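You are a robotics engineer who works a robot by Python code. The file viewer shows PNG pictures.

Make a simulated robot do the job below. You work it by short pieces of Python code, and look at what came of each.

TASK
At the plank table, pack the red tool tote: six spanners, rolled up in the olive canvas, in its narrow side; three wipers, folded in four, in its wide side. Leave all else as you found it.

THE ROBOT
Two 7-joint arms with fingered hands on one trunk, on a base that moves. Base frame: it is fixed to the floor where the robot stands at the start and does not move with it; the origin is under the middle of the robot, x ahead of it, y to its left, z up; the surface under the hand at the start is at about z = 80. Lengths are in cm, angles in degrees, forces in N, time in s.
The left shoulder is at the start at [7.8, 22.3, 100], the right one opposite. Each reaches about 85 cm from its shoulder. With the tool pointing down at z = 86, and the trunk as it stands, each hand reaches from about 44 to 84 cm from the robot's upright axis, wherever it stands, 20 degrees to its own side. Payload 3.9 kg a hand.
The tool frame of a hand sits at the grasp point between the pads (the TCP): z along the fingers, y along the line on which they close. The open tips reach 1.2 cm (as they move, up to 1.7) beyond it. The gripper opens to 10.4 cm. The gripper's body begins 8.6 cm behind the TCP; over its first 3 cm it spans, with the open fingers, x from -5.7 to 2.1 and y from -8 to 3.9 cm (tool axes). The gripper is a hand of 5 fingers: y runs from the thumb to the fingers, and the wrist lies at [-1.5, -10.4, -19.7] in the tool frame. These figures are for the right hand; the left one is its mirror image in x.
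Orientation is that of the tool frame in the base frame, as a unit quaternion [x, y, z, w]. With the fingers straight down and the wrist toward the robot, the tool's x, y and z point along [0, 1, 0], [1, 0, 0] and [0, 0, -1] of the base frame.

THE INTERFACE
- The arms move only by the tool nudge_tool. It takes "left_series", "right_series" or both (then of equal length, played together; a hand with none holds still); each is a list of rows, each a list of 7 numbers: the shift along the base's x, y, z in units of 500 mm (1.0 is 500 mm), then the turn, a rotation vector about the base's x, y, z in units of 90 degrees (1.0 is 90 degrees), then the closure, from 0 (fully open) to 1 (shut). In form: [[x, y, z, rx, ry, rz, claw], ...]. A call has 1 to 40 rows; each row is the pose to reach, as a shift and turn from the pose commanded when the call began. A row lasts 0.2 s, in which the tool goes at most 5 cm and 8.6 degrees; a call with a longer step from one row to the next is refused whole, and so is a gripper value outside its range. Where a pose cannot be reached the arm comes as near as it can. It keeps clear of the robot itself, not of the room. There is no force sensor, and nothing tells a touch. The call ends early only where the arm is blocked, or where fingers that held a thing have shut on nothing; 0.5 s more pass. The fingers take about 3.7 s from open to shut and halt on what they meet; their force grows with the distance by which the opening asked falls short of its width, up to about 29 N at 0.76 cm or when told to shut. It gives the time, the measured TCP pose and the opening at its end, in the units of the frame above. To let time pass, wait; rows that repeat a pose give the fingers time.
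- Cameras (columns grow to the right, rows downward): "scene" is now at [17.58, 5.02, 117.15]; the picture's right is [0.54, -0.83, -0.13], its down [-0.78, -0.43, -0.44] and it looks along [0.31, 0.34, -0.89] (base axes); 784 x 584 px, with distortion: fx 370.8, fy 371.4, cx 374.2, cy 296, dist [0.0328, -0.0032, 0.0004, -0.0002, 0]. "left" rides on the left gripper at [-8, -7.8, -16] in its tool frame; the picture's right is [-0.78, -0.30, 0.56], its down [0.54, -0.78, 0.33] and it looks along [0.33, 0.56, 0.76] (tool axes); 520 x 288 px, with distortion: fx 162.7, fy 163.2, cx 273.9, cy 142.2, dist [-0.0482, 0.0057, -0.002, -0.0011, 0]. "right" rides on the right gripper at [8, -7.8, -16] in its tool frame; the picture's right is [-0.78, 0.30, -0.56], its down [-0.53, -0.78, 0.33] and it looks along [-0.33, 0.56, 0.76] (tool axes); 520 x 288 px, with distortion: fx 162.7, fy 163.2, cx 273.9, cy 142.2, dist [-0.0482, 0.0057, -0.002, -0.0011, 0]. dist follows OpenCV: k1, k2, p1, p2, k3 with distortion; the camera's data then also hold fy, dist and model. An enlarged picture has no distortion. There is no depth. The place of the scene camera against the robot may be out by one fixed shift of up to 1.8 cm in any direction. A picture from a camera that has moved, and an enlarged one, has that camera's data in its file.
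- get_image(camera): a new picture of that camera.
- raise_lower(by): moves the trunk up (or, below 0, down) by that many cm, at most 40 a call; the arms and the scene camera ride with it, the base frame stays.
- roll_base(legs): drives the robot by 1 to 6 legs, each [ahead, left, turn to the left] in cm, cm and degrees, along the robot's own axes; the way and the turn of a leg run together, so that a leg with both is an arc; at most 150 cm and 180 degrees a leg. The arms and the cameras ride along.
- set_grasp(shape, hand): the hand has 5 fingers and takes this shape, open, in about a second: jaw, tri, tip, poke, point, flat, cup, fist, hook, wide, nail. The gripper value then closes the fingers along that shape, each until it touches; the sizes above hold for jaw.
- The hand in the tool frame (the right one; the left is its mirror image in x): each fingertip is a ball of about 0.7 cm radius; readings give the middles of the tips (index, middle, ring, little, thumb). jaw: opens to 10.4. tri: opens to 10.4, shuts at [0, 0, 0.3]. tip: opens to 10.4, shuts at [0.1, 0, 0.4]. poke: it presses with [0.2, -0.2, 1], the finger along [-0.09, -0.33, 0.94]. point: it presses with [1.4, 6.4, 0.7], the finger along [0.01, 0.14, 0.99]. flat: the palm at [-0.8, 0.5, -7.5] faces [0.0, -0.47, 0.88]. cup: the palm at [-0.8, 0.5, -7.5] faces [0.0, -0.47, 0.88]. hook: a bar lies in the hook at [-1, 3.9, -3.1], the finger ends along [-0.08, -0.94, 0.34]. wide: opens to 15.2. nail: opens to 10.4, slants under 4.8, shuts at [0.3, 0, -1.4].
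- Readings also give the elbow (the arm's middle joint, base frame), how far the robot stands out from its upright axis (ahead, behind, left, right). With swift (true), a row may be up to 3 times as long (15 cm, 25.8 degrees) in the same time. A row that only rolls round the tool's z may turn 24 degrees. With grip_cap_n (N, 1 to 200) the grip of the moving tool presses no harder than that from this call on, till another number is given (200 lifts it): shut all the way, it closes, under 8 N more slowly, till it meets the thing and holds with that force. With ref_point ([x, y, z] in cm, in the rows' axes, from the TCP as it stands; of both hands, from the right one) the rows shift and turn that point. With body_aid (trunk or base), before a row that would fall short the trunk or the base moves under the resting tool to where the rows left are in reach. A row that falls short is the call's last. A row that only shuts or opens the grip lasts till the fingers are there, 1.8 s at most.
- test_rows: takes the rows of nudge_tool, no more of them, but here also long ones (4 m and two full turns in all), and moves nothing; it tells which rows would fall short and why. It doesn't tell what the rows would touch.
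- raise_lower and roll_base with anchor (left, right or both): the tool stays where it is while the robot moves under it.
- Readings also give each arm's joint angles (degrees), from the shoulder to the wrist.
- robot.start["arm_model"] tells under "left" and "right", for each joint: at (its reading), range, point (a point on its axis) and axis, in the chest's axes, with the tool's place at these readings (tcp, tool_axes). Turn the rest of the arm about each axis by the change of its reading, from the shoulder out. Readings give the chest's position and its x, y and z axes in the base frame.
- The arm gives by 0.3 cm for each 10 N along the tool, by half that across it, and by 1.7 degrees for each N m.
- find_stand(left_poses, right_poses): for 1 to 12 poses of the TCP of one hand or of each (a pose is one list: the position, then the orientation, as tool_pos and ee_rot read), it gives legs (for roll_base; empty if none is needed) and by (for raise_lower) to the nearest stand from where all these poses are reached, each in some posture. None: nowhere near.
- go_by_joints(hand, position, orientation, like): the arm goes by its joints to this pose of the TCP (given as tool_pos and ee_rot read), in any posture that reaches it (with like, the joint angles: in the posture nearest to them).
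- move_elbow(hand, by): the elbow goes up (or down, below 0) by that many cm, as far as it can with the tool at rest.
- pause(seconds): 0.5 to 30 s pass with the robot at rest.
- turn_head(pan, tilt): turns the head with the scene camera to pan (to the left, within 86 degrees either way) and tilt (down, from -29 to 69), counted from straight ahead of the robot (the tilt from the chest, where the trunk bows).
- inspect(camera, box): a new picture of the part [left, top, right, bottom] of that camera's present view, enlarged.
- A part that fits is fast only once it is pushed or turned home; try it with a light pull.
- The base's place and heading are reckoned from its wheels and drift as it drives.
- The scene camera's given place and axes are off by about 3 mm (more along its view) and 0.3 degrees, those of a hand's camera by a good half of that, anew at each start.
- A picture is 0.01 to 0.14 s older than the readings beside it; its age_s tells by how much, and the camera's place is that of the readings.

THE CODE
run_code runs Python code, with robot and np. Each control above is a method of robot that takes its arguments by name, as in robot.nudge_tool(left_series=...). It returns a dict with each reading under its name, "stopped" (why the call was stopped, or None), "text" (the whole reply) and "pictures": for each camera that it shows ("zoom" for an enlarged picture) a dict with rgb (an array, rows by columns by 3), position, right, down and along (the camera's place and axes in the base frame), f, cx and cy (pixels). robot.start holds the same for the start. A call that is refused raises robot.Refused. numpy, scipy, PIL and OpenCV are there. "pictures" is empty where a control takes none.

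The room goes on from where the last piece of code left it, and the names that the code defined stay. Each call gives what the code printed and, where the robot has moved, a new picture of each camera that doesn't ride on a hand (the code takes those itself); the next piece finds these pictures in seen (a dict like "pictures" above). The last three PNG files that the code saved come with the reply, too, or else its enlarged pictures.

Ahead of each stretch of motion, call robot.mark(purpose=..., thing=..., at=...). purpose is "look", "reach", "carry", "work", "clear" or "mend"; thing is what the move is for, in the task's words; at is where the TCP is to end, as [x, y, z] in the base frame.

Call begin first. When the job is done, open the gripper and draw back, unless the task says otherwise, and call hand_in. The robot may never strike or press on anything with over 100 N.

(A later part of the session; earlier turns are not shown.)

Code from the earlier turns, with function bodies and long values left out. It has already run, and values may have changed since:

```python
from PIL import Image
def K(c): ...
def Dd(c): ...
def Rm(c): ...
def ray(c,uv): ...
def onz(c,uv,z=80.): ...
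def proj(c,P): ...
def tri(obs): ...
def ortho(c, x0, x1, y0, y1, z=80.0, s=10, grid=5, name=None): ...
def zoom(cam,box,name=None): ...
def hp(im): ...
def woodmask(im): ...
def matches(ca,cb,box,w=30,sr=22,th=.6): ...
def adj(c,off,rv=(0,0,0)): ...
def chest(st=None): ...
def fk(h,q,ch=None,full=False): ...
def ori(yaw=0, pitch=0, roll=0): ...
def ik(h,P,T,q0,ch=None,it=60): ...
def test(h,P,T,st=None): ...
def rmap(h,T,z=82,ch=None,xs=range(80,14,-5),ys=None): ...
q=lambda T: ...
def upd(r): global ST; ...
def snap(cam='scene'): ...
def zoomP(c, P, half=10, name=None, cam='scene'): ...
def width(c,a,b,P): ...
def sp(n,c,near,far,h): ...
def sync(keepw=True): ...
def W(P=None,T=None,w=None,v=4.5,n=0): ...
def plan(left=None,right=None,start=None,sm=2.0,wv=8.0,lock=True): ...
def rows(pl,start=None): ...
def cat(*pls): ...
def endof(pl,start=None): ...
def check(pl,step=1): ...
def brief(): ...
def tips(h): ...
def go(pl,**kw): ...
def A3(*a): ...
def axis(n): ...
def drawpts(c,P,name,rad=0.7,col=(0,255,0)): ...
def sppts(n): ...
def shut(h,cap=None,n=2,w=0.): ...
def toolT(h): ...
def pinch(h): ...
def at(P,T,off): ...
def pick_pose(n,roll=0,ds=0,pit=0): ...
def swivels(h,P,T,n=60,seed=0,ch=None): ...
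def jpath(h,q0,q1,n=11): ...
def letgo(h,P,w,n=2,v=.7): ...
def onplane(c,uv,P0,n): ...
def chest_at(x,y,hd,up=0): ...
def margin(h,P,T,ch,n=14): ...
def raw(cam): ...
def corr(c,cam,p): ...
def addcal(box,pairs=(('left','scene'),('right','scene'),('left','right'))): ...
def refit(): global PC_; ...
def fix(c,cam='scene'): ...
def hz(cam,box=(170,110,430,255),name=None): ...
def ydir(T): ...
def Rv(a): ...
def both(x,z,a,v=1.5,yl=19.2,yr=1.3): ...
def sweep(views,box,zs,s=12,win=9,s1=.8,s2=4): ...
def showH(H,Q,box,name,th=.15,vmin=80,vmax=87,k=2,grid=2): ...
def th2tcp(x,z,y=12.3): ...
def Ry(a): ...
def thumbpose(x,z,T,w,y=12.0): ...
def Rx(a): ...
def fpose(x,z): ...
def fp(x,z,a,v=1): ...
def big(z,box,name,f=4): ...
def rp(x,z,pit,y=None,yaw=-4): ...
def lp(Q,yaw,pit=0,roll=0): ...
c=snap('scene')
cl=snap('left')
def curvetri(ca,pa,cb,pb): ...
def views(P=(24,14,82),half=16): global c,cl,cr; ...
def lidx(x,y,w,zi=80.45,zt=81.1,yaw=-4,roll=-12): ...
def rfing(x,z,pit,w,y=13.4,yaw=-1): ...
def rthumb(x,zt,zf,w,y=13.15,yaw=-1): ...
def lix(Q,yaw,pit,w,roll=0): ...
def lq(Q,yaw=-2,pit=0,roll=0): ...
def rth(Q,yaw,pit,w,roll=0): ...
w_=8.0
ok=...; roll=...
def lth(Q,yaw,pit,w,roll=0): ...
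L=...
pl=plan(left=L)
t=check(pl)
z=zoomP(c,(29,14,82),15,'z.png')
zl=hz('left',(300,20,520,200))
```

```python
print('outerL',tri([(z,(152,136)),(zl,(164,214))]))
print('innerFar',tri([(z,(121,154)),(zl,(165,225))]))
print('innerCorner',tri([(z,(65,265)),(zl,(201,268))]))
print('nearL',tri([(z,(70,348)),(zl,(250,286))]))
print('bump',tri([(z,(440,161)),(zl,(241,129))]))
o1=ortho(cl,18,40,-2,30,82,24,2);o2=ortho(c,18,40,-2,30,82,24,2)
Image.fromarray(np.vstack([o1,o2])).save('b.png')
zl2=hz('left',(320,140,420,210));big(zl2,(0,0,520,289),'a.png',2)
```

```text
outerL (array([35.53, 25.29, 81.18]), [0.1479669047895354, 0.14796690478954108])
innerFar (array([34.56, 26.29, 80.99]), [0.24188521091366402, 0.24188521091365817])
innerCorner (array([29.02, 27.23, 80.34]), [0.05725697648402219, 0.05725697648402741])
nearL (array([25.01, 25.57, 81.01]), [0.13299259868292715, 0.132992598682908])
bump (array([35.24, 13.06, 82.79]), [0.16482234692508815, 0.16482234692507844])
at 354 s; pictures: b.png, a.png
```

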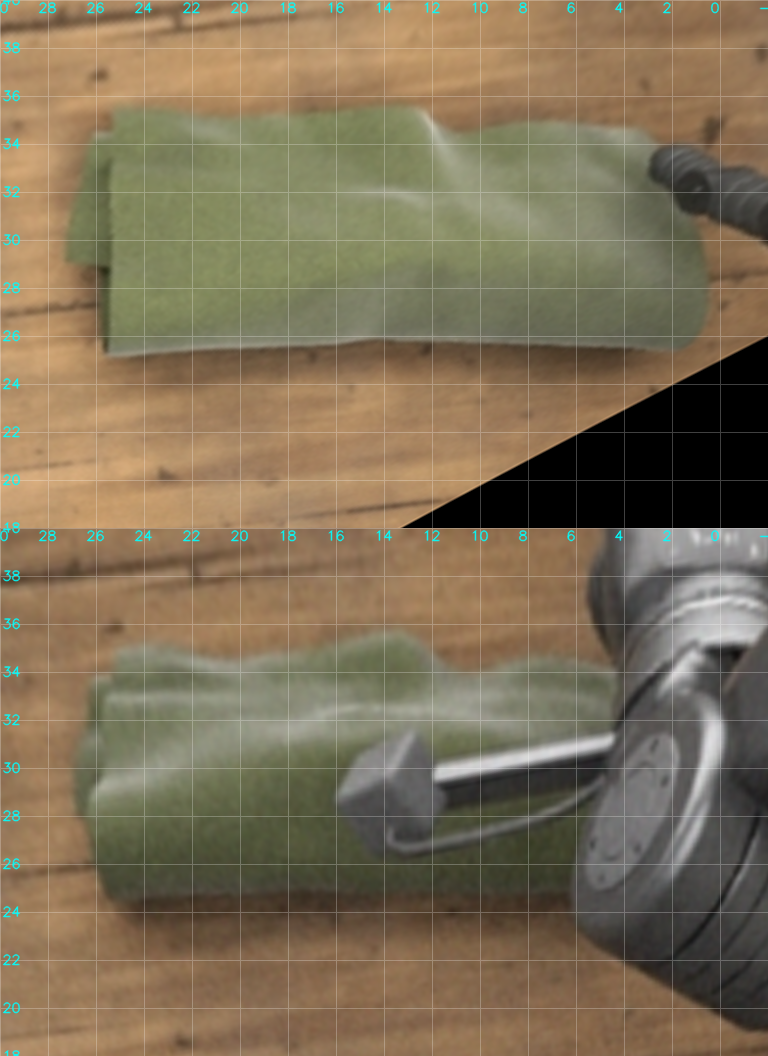

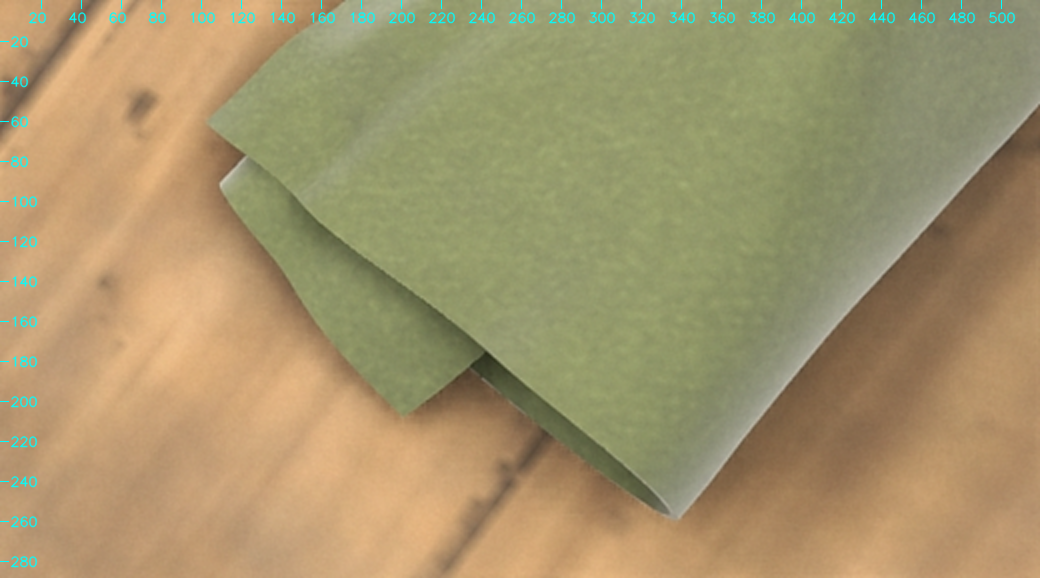

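```python
za=zoomP(c,(30,19,82),9);zl=hz('left',(325,45,520,210));zr=hz('right',(0,80,280,288))
box=(22,38,0,28);zs_=np.arange(80,87,.1)
H,Q,_=sweep([z,zl,zr],box,zs_,s=12,win=8);showH(H,Q,box,'a.png',th=.1,k=3,grid=1)
big(zr,(0,0,520,289),'b.png',2)
```

```text
at 354 s; pictures: a.png, b.png
```

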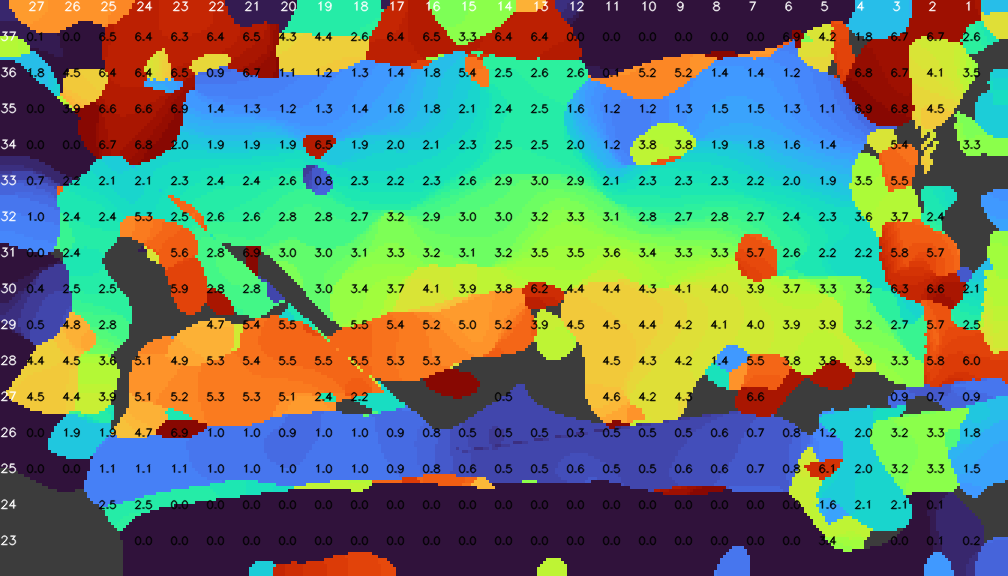

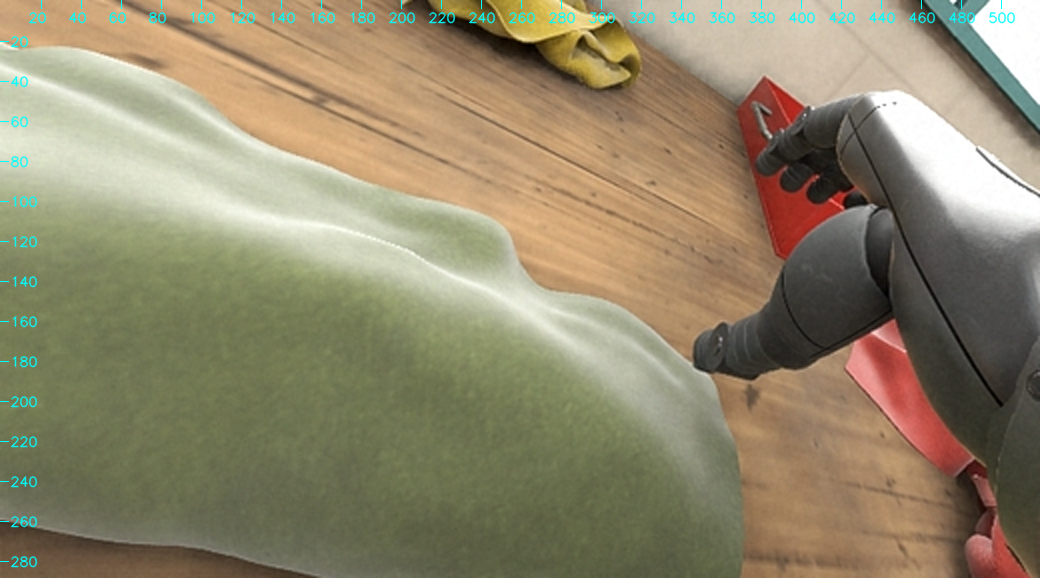

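```python
w_=5.5;yy=14.6
R=[W(*rfing(41,87.5,5,7,9),w=7,v=4),W(*rfing(39,83.5,44,w_,yy-.4),w=w_,v=3),W(*rfing(37.3,80.9,47,w_,yy-.4),v=1.6),W(*rfing(34.7,80.9,47,w_,yy-.4),v=1.2),W(*rfing(34.4,82.5,47,w_,yy-.4),v=1),W(*rfing(33.2,83.5,47,w_,yy-.4),v=1)]
pl=plan(right=R,sm=1.5);t=check(pl)
print('cam',pl['right'][-1][0]+pl['right'][-1][1]@A3(8,-7.8,-16))
if 'every row' in t['text']:
    robot.mark(purpose='mend',thing='olive canvas: take its outer edge to cinch the slack roll',at=list(pl['right'][-1][0]))
    go(pl);brief();print(np.round(tips('right'),1))
views();z=zoomP(c,(30,14,83),13,'z.png');zl=hz('left',(320,40,520,210));big(zl,(0,0,520,289),'a.png',2)
```

```text
rows 19 step 1 | every row is in reach
cam [ 37.61  22.37 102.89]
t 358.8 rows 19 wall 20
left [36.01, 32.0, 93.0] ypr [-19.89   5.    -5.32] w 3.0 q [83.5, 48.1, -83.1, 91.3, 78.8, -58.3, 19.4] elb [3.1, 54.0, 113.5] err [0.01 0.   0.  ]
right [31.01, 14.72, 86.37] ypr [-0.85 46.9   0.07] w 5.61 q [84.8, 2.1, -95.1, 52.4, -84.4, 86.2, -122.3] elb [20.4, -11.3, 112.4] err [-0.08  0.23  0.09]
[[33.1 15.4 83.5]
 [33.  13.6 83.6]
 [33.5 12.  83.7]
 [34.3 10.5 84.5]
 [28.3 14.8 88.8]]
at 359 s; pictures: scene, h.png, z.png, a.png
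```

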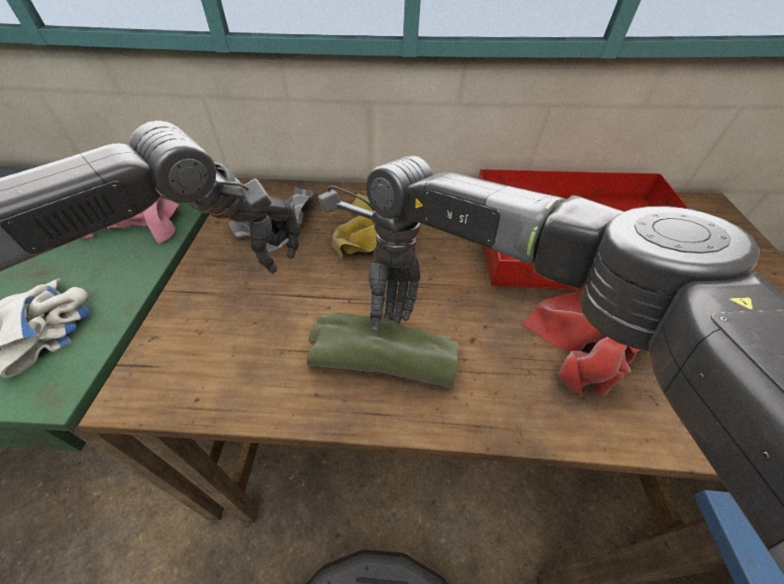

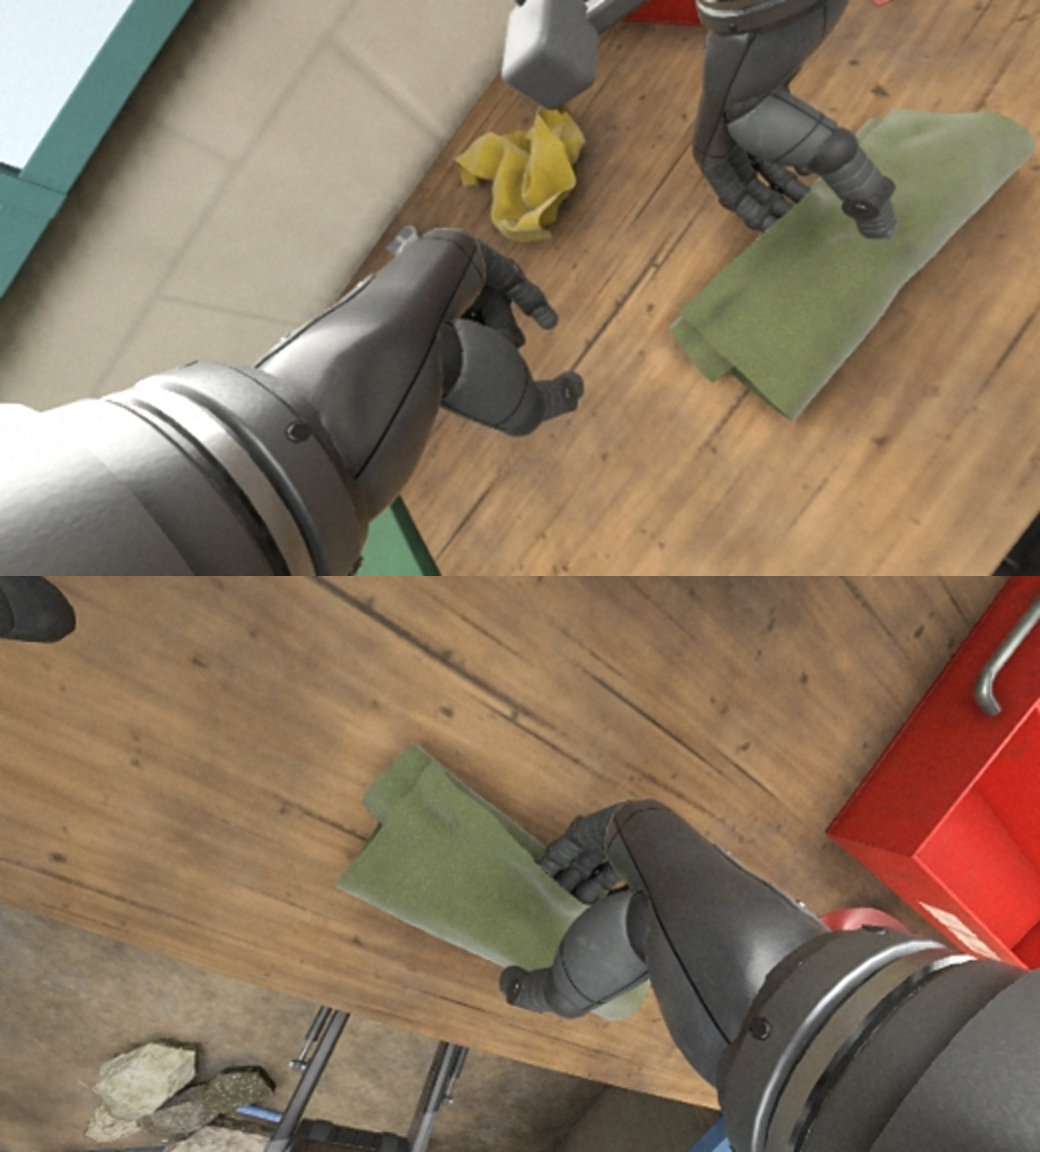

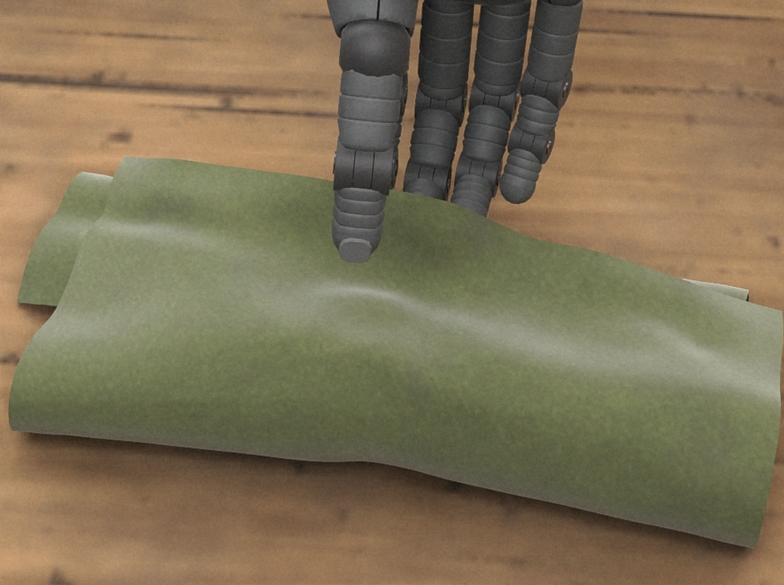

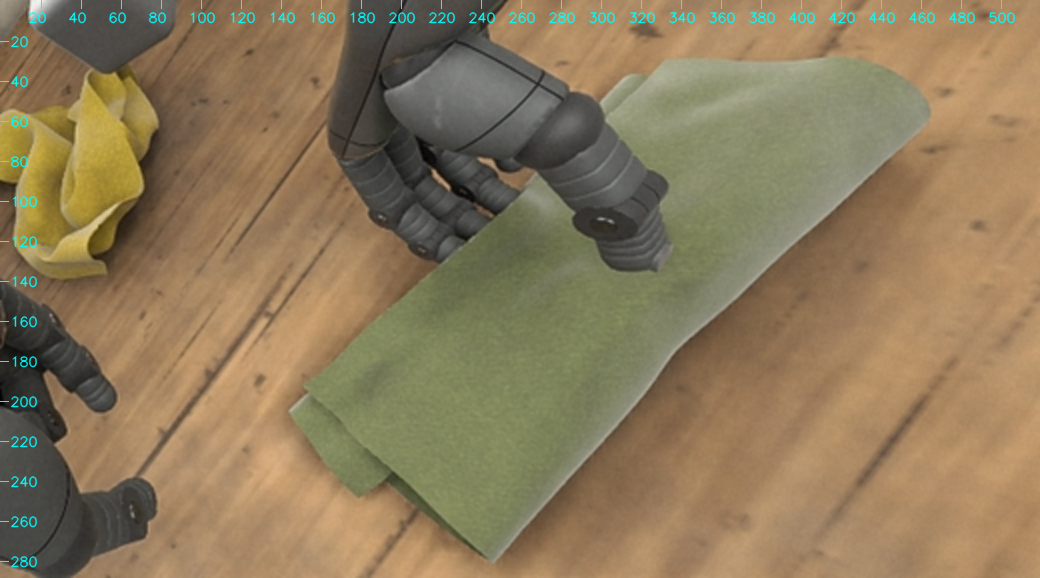

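```python
zr=hz('right',(225,105,325,175));big(zr,(0,0,520,289),'a.png',2)
curvetri(zl,[(200,150),(225,128),(245,112),(258,100)],z,[(125,158),(230,167),(330,180),(400,192),(450,203),(520,235),(600,255),(700,290)])
```

```text
(200, 150) [33.7 18.8 83.8] 0.01
(225, 128) [33.3 16.1 84.5] 0.0
(245, 112) [32.9 14.2 84.9] 0.0
(258, 100) [32.8 12.7 84.8] 0.0
at 359 s; pictures: a.png
```

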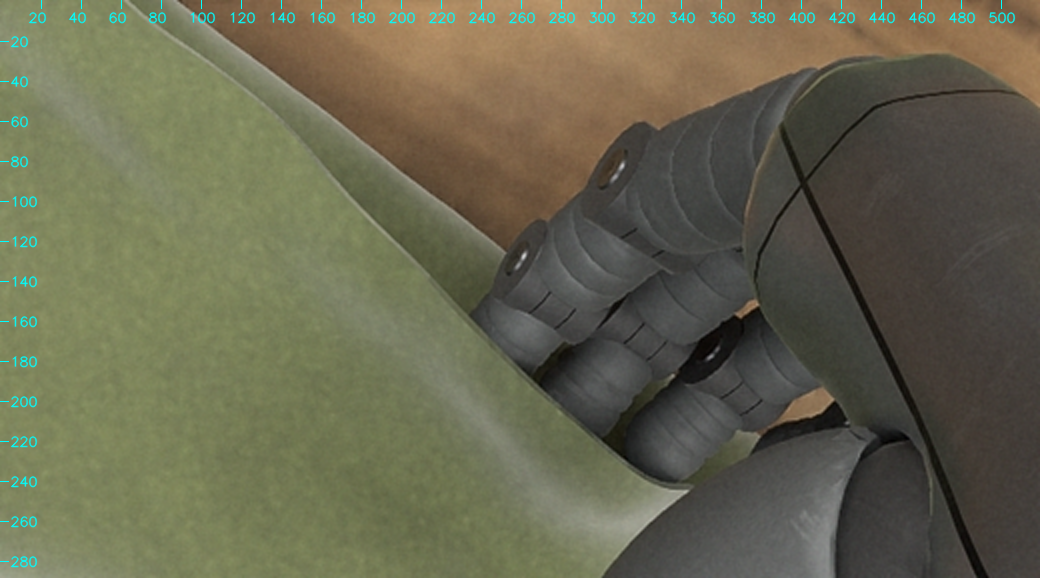

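```python
R=[W(*rfing(33.0,83.4,40,3.9,yy-.4),w=3.9),W(*rfing(32.9,83.4,30,2.4,yy-.4),w=2.4),W(*rfing(32.8,83.5,32,1.3,yy-.4),w=1.3),W(*rfing(32.8,83.6,36,0,yy-.4),w=0,n=3),W(n=3)]
pl=plan(right=R,sm=1);t=check(pl)
robot.mark(purpose='mend',thing='olive canvas: grip its outer edge',at=list(pl['right'][-1][0]))
go(pl,grip_cap_n=16);brief();print(np.round(tips('right'),1))
views();z=zoomP(c,(30,14,83),13,'z.png');zr=hz('right',(205,110,325,195));big(zr,(0,0,520,289),'a.png',2)
```

```text
rows 15 step 1 | every row is in reach
t 362.2 rows 15 wall 35
left [36.02, 32.0, 93.0] ypr [-19.88   4.84  -5.29] w 3.0 q [83.5, 48.1, -83.0, 91.3, 78.8, -58.3, 19.4] elb [3.1, 54.0, 113.5] err [0.02 0.   0.  ]
right [32.34, 14.63, 84.43] ypr [-0.89 35.74 -0.12] w 0.0 q [85.6, 5.1, -98.7, 62.2, -93.0, 78.1, -114.2] elb [20.6, -13.0, 112.7] err [-0.09  0.17  0.12]
[[32.3 15.2 84. ]
 [32.2 13.5 84. ]
 [32.3 11.9 84.5]
 [33.1 10.4 85.3]
 [31.5 14.5 84.6]]
at 363 s; pictures: scene, h.png, z.png, a.png
```

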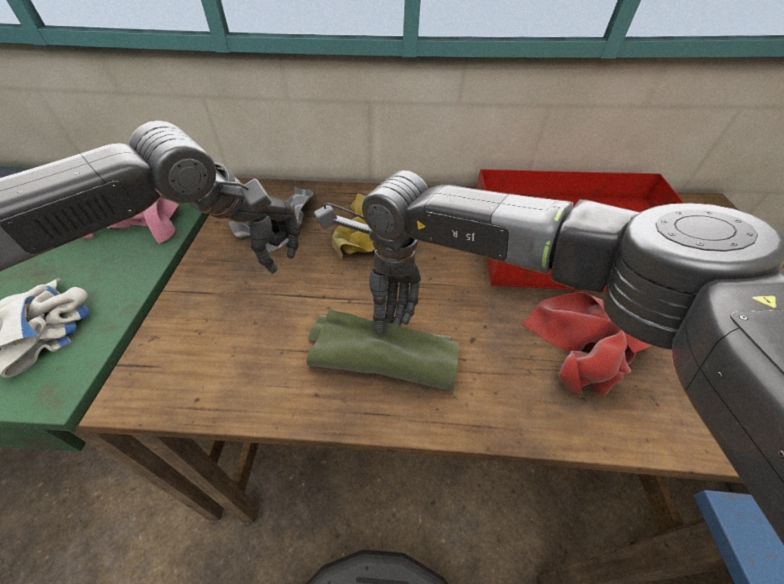

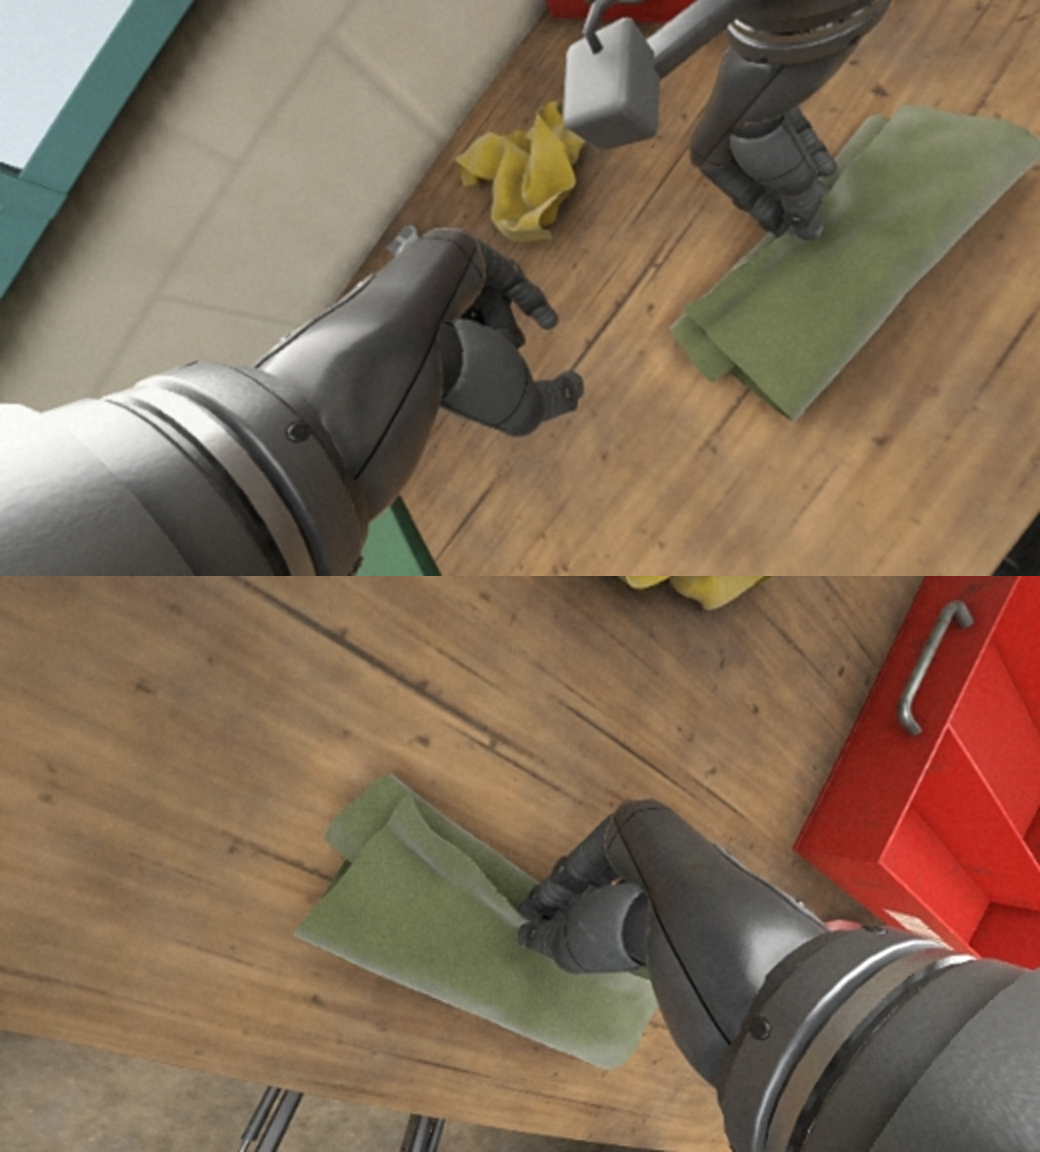

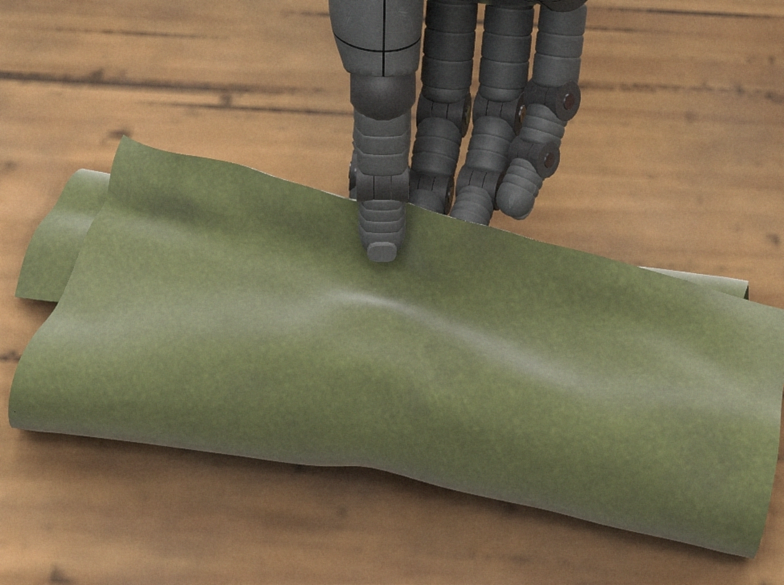

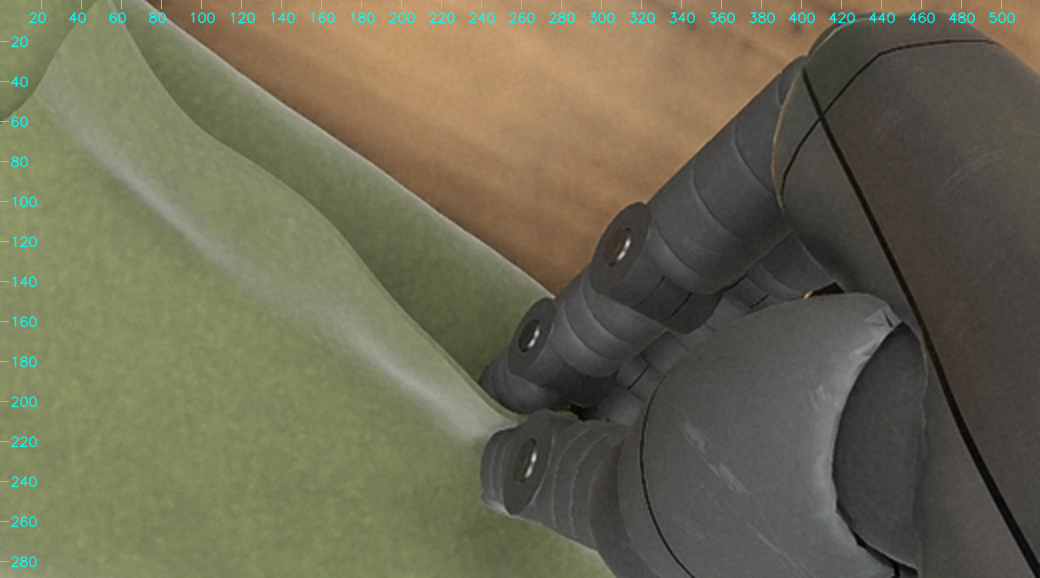

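```python
pr=pinch('right').copy();print(pr)
def rq(Q,pit,yaw=-1):
    T=ori(yaw,pit);return at(Q,T,pr),T
R=[W(*rq((32.2,14.6,86.5),30),v=1.0),W(*rq((30.8,14.3,89.5),10),v=1.5),W(*rq((27.8,13.8,91.2),-15),v=1.5),W(n=4)]
L=[W(A3(41,39,92),ori(-20,12,-8),w=2.4,v=3.5),W(A3(46,35,89),ori(-18,28,-6),w=1.2,v=3),W(A3(43,24,86),ori(-12,44,-3),w=.6,v=3.5),W(*lq((37.5,13.3,82.3),-5,46),w=.6,v=3)]
pl=plan(left=L,right=R);t=check(pl)
cam=lambda h,k:k[0]+k[1]@A3(8 if h=='right' else -8,-7.8,-16)
print(min(np.linalg.norm(cam('left',a)-cam('right',b)) for a,b in zip(pl['left'],pl['right'])))
```

```text
[ 0.24 -0.27  0.39]
rows 15 step 1 | left hand would fall short: row 6, 7, 8, 9, 10, 11, 12, 13, 14, 15 (row 6: the arm is stretched; short by 0.4 cm and 1.0 degrees; the last pose is in reach with the trunk moved by -20.0 cm; with body_aid the robot looks for a place from which the rows are in reach)
11.975755030136359
at 363 s; pictures: scene
```

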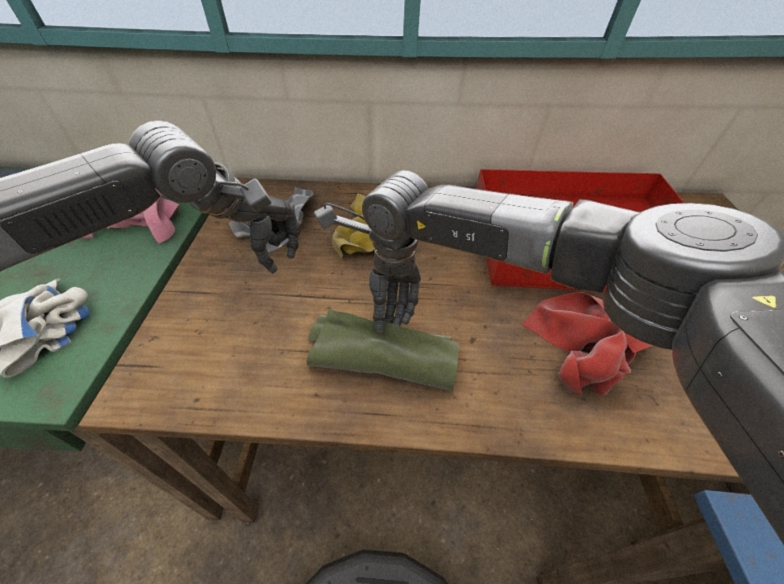

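```python
pL=A3(0,0,.33)
R=[W(*rq((32.2,14.6,86.5),30),v=1.0),W(*rq((30.8,14.3,89.5),10),v=1.5),W(*rq((27.8,13.8,91.2),-20),v=1.5),W(n=3)]
L=[W(A3(38,38,92),ori(-20,8,-12),w=2.4,v=3.5),W(A3(41,34,89),ori(-15,15,-18),w=1.4,v=3),W(A3(40,24,86),ori(-8,24,-25),w=.6,v=3.5),W(*lq((36.8,13.3,82.3),-3,27,-25),w=.6,v=3)]
pl=plan(left=L,right=R);t=check(pl)
print(min(np.linalg.norm(cam('left',a)-cam('right',b)) for a,b in zip(pl['left'],pl['right'])))
if 'every row' in t['text']:
    robot.mark(purpose='mend',thing='olive canvas: raise the outer flap to restack the six spanners',at=list(pl['right'][-1][0]))
    go(pl);brief()
views();z=zoomP(c,(30,14,83),15,'z.png');zl=hz('left',(230,120,470,288));big(zl,(0,0,520,289),'a.png',2)
```

```text
rows 15 step 1 | every row is in reach
12.655942608510742
t 366.5 rows 15 wall 38
left [36.95, 13.51, 82.62] ypr [ -2.87  26.86 -25.2 ] w 0.76 q [76.5, 19.8, -88.4, 66.6, 87.0, -58.7, 47.9] elb [11.9, 41.1, 108.2] err [0.01 0.08 0.05]
right [27.78, 13.72, 91.8] ypr [ -0.73 -20.03  -0.03] w 0.0 q [99.3, 5.2, -115.3, 114.2, -143.2, 95.8, -54.8] elb [20.8, -13.2, 119.9] err [-0.13  0.16  0.14]
at 367 s; pictures: scene, h.png, z.png, a.png
```

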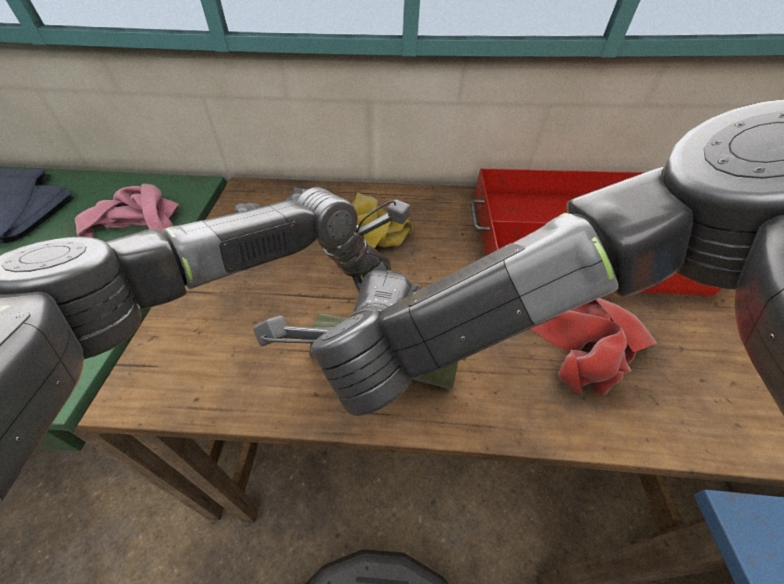

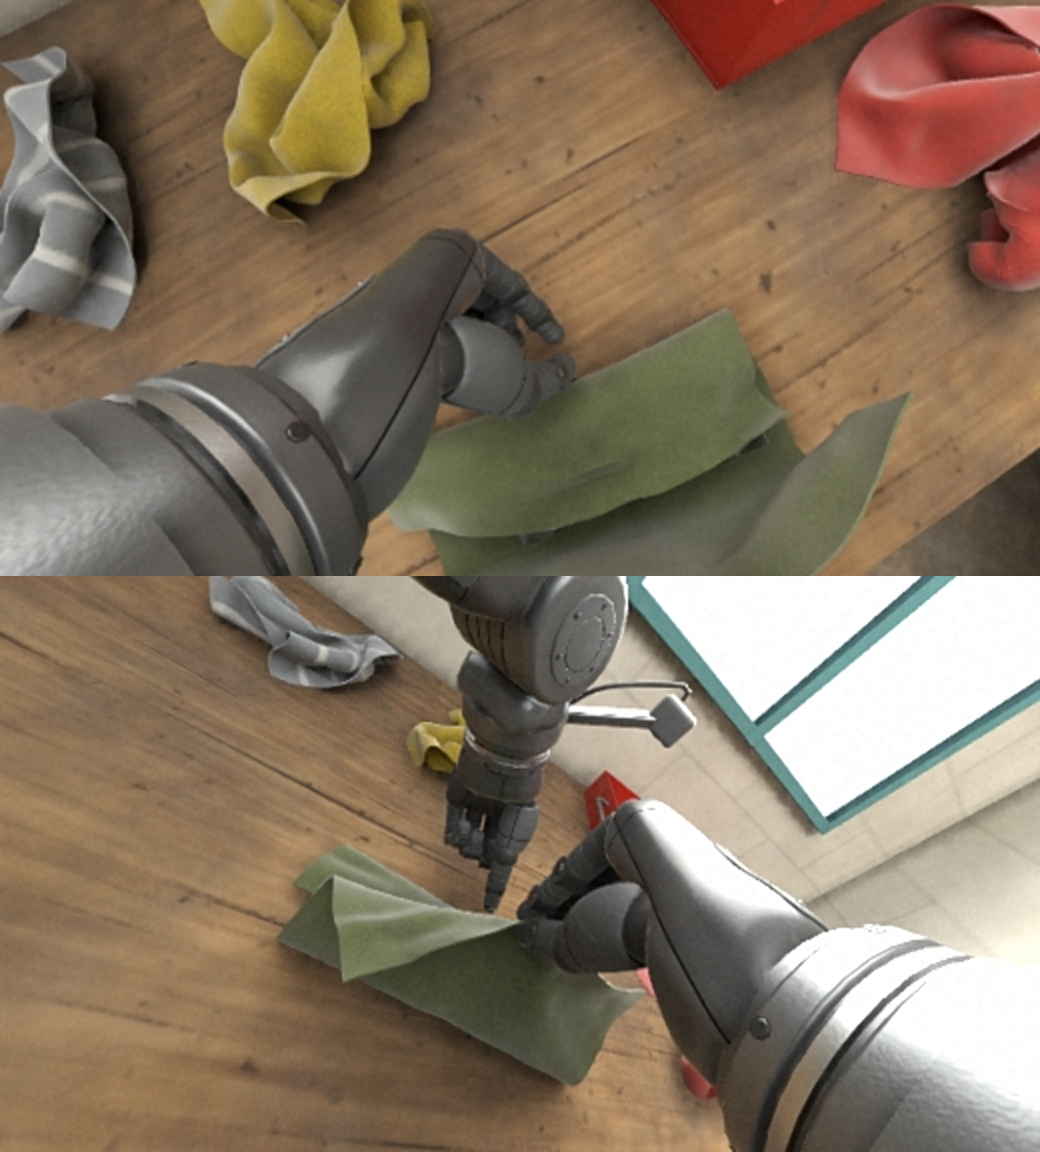

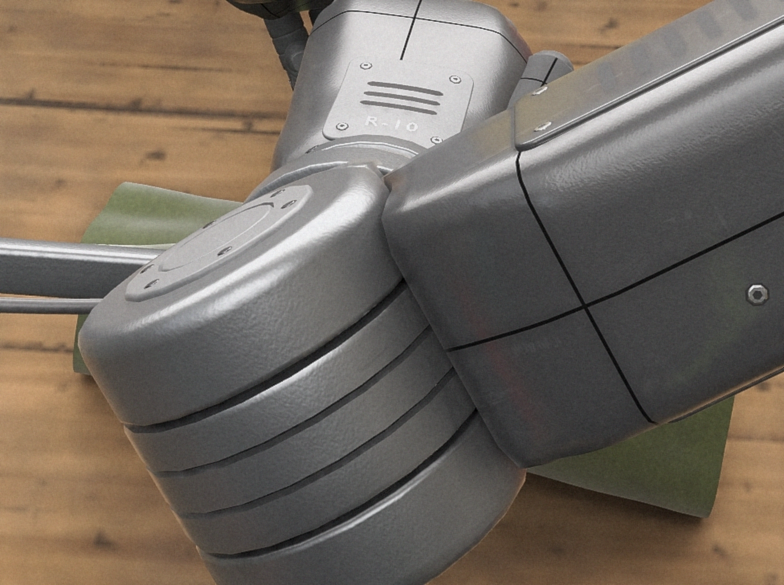

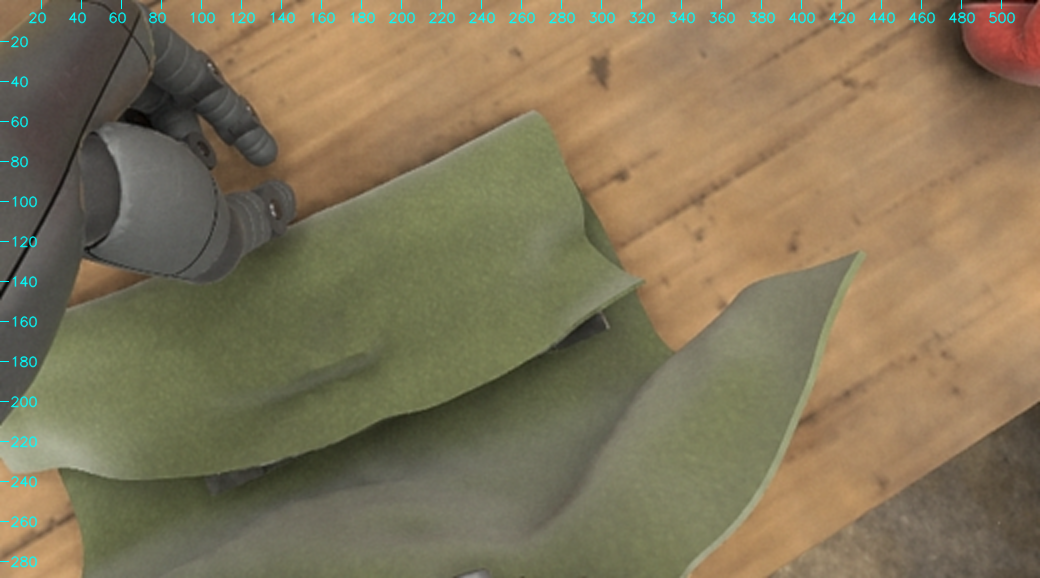

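```python
ortho(cl,20,40,-2,30,81.3,28,2,'b.png')
print(cl['position'])
for nm,uv in [('EL',(104,241)),('ER',(303,160))]:
    print(nm,[np.round(onz(zl,uv,zz),1) for zz in (81.3,82.3)])
zl2=hz('left',(355,185,415,245));big(zl2,(0,0,520,289),'a.png',2)
```

```text
[ 38.04  13.05 102.06]
EL [array([26.8, 20. , 81.3]), array([27.4, 19.7, 82.3])]
ER [array([26.3,  3.7, 81.3]), array([26.9,  4.1, 82.3])]
at 367 s; pictures: b.png, a.png
```

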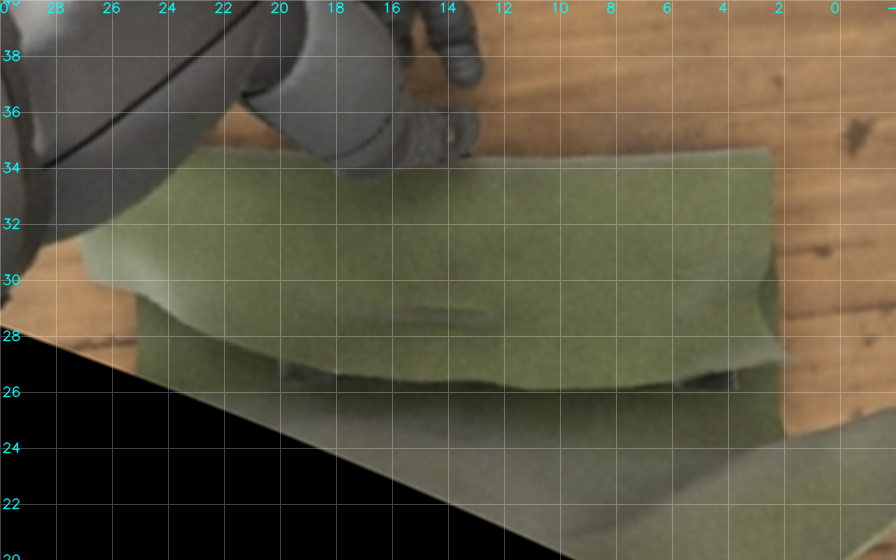

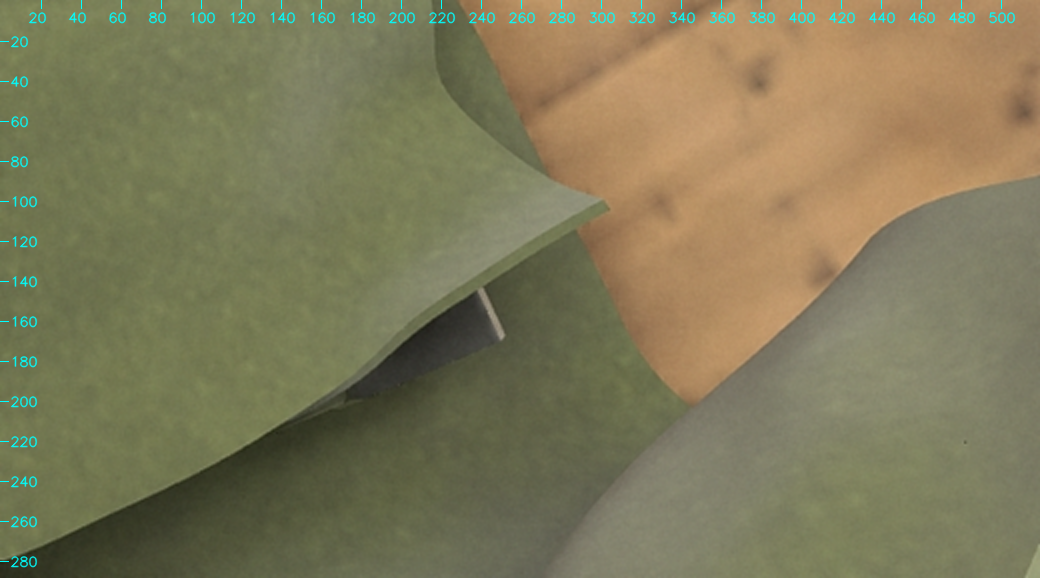

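```python
L=[W(*lth((35.0,13.2,81.85),-3,31,.5,-25),w=.5,v=1),W(n=.01),W(n=.01)]
R=[W(*rq((27.6,13.6,92.5),-24),v=1),W(*rq((28.6,13.5,94.0),-27),v=.7),W(*rq((29.6,13.5,94.9),-30),v=.6)]
pl=plan(left=L,right=R);t=check(pl)
if 'every row' in t['text']:
    robot.mark(purpose='mend',thing='olive canvas: cinch the roll round the six spanners',at=list(pl['right'][-1][0]))
    go(pl);brief();print(np.round(tips('left'),2))
views();ortho(cl,20,40,-2,30,82,28,2,'b.png');zl=hz('left',(210,110,470,288));big(zl,(0,0,520,289),'a.png',2);print(cl['position'])
```

```text
rows 9 step 1 | every row is in reach
t 368.7 rows 9 wall 21
left [36.04, 13.34, 81.67] ypr [ -2.87  30.82 -25.03] w 0.45 q [75.7, 18.4, -88.2, 64.0, 89.1, -61.4, 46.8] elb [12.1, 40.4, 107.7] err [0.05 0.07 0.12]
right [29.52, 13.43, 95.51] ypr [ -1.1  -30.1    0.04] w 0.0 q [102.9, 3.8, -117.3, 115.7, -148.1, 101.1, -52.6] elb [20.5, -12.5, 121.9] err [-0.11  0.17  0.14]
[[36.73 13.06 80.87]
 [37.85 16.05 85.15]
 [37.69 17.9  85.36]
 [37.69 19.16 85.58]
 [35.11 13.24 81.96]]
[ 38.46  12.8  100.99]
at 370 s; pictures: scene, h.png, b.png, a.png
```

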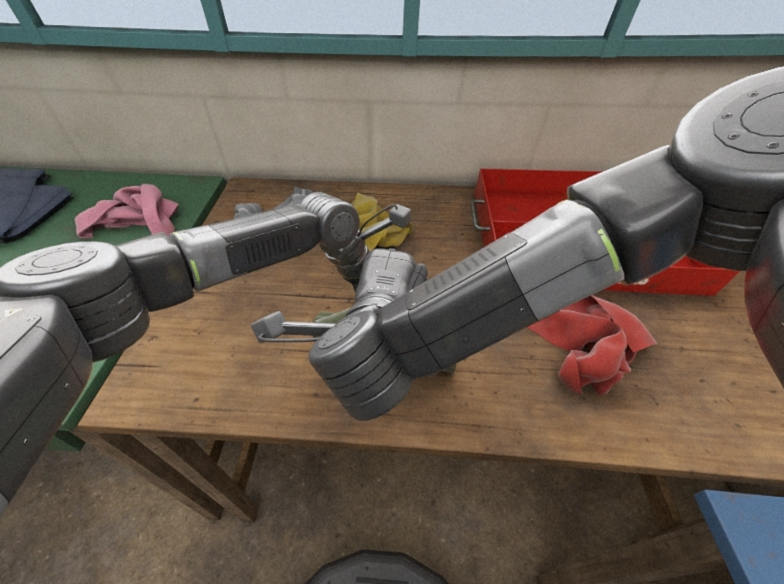

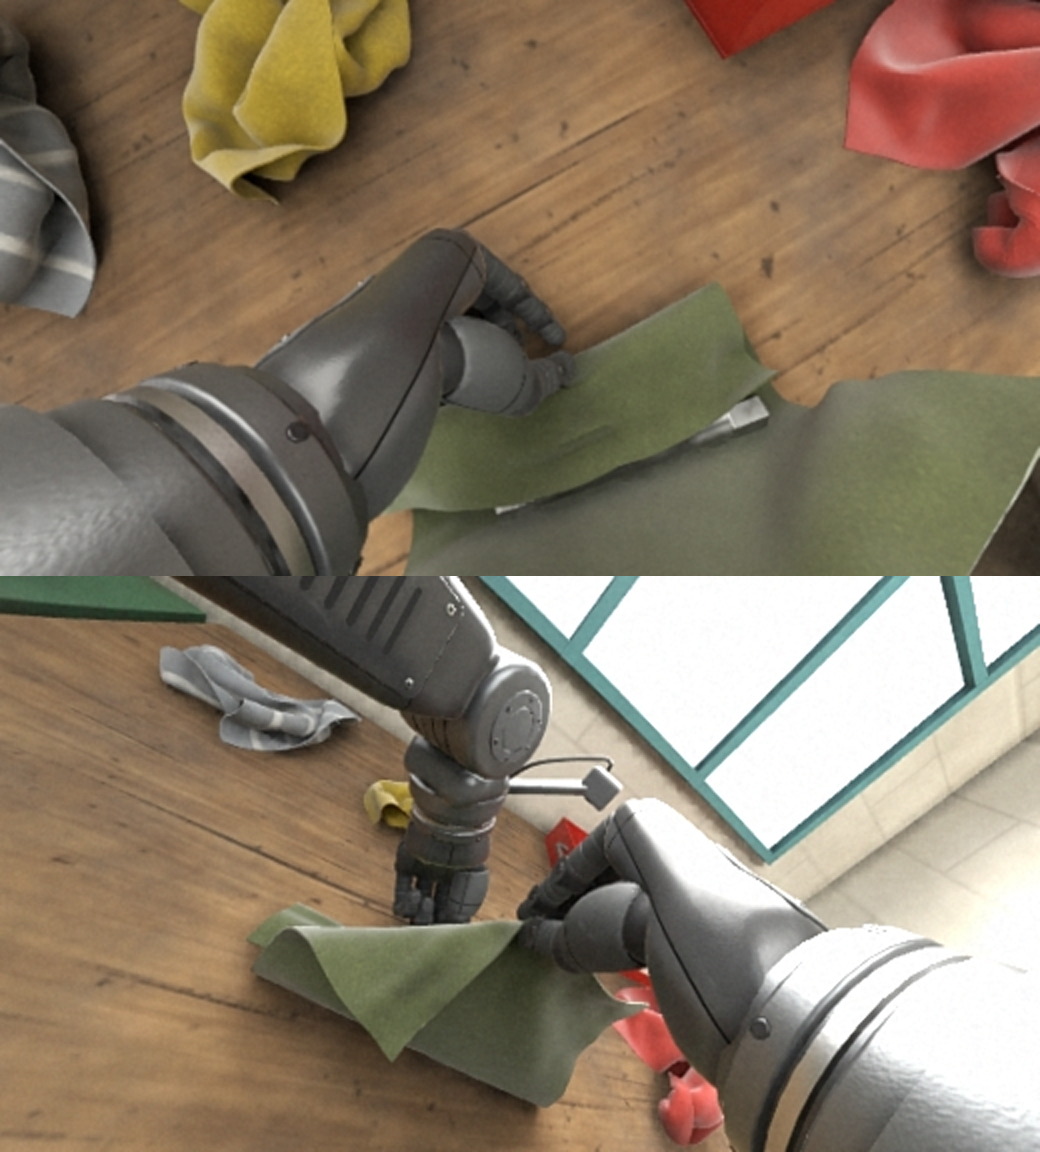

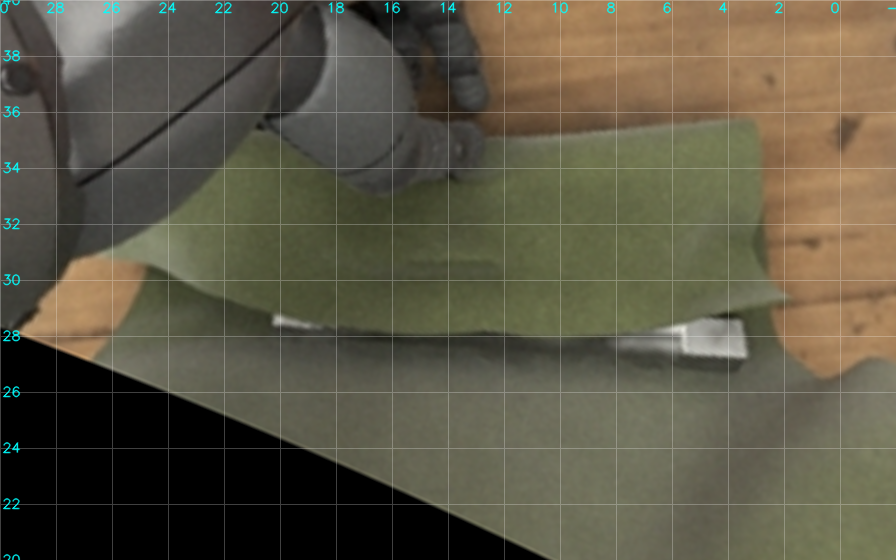

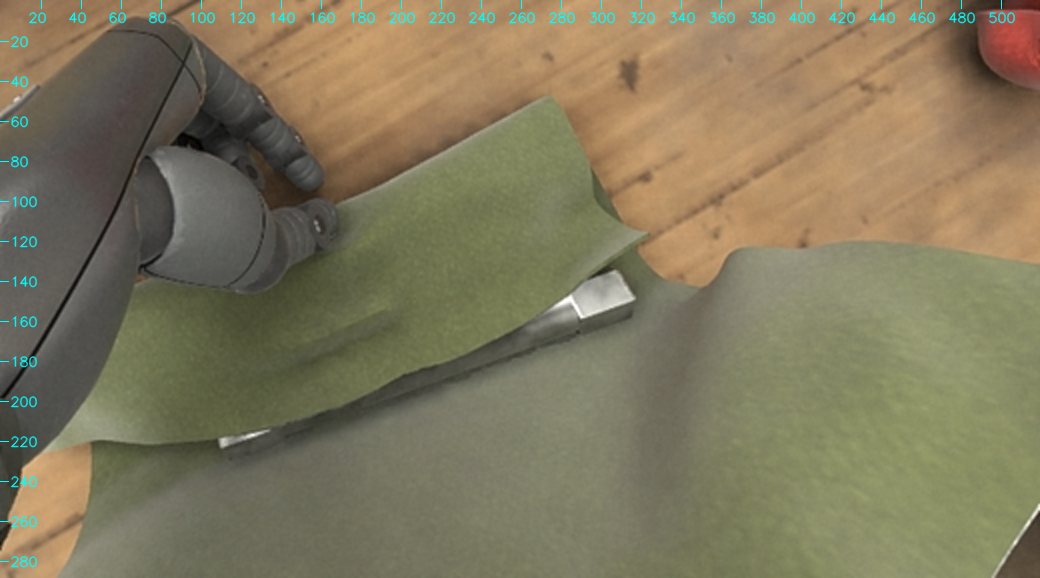

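```python
L=[W(*lth((34.9,13.2,81.65),-3,26,.45,-25),v=.5),W(n=.01)]
R=[W(*rq((31.2,13.5,95.2),-30),v=.7),W(*rq((32.8,13.5,94.7),-32),v=.7)]
pl=plan(left=L,right=R);t=check(pl)
if 'every row' in t['text']:
    robot.mark(purpose='mend',thing='olive canvas: cinch the roll round the six spanners',at=list(pl['right'][-1][0]))
    go(pl);brief();print(np.round(tips('left'),2))
views();ortho(cl,20,40,-2,30,82,28,2,'b.png');zl=hz('left',(210,110,470,288));big(zl,(0,0,520,289),'a.png',2);print(cl['position'])
```

```text
rows 7 step 1 | every row is in reach
t 372.4 rows 7 wall 18
left [35.92, 13.36, 81.61] ypr [ -2.87  26.08 -24.88] w 0.43 q [76.4, 21.3, -90.6, 70.3, 85.5, -56.2, 50.7] elb [11.5, 41.9, 108.1] err [0.03 0.09 0.16]
right [32.76, 13.37, 95.3] ypr [ -0.85 -32.18  -0.26] w 0.0 q [103.1, 4.6, -119.4, 111.3, -151.0, 97.0, -54.0] elb [20.5, -13.0, 121.8] err [-0.05  0.11  0.13]
[[36.67 13.08 80.87]
 [37.44 16.08 85.23]
 [37.27 17.92 85.41]
 [37.25 19.19 85.63]
 [34.97 13.26 81.82]]
[ 36.73  12.86 101.06]
at 373 s; pictures: scene, h.png, b.png, a.png
```

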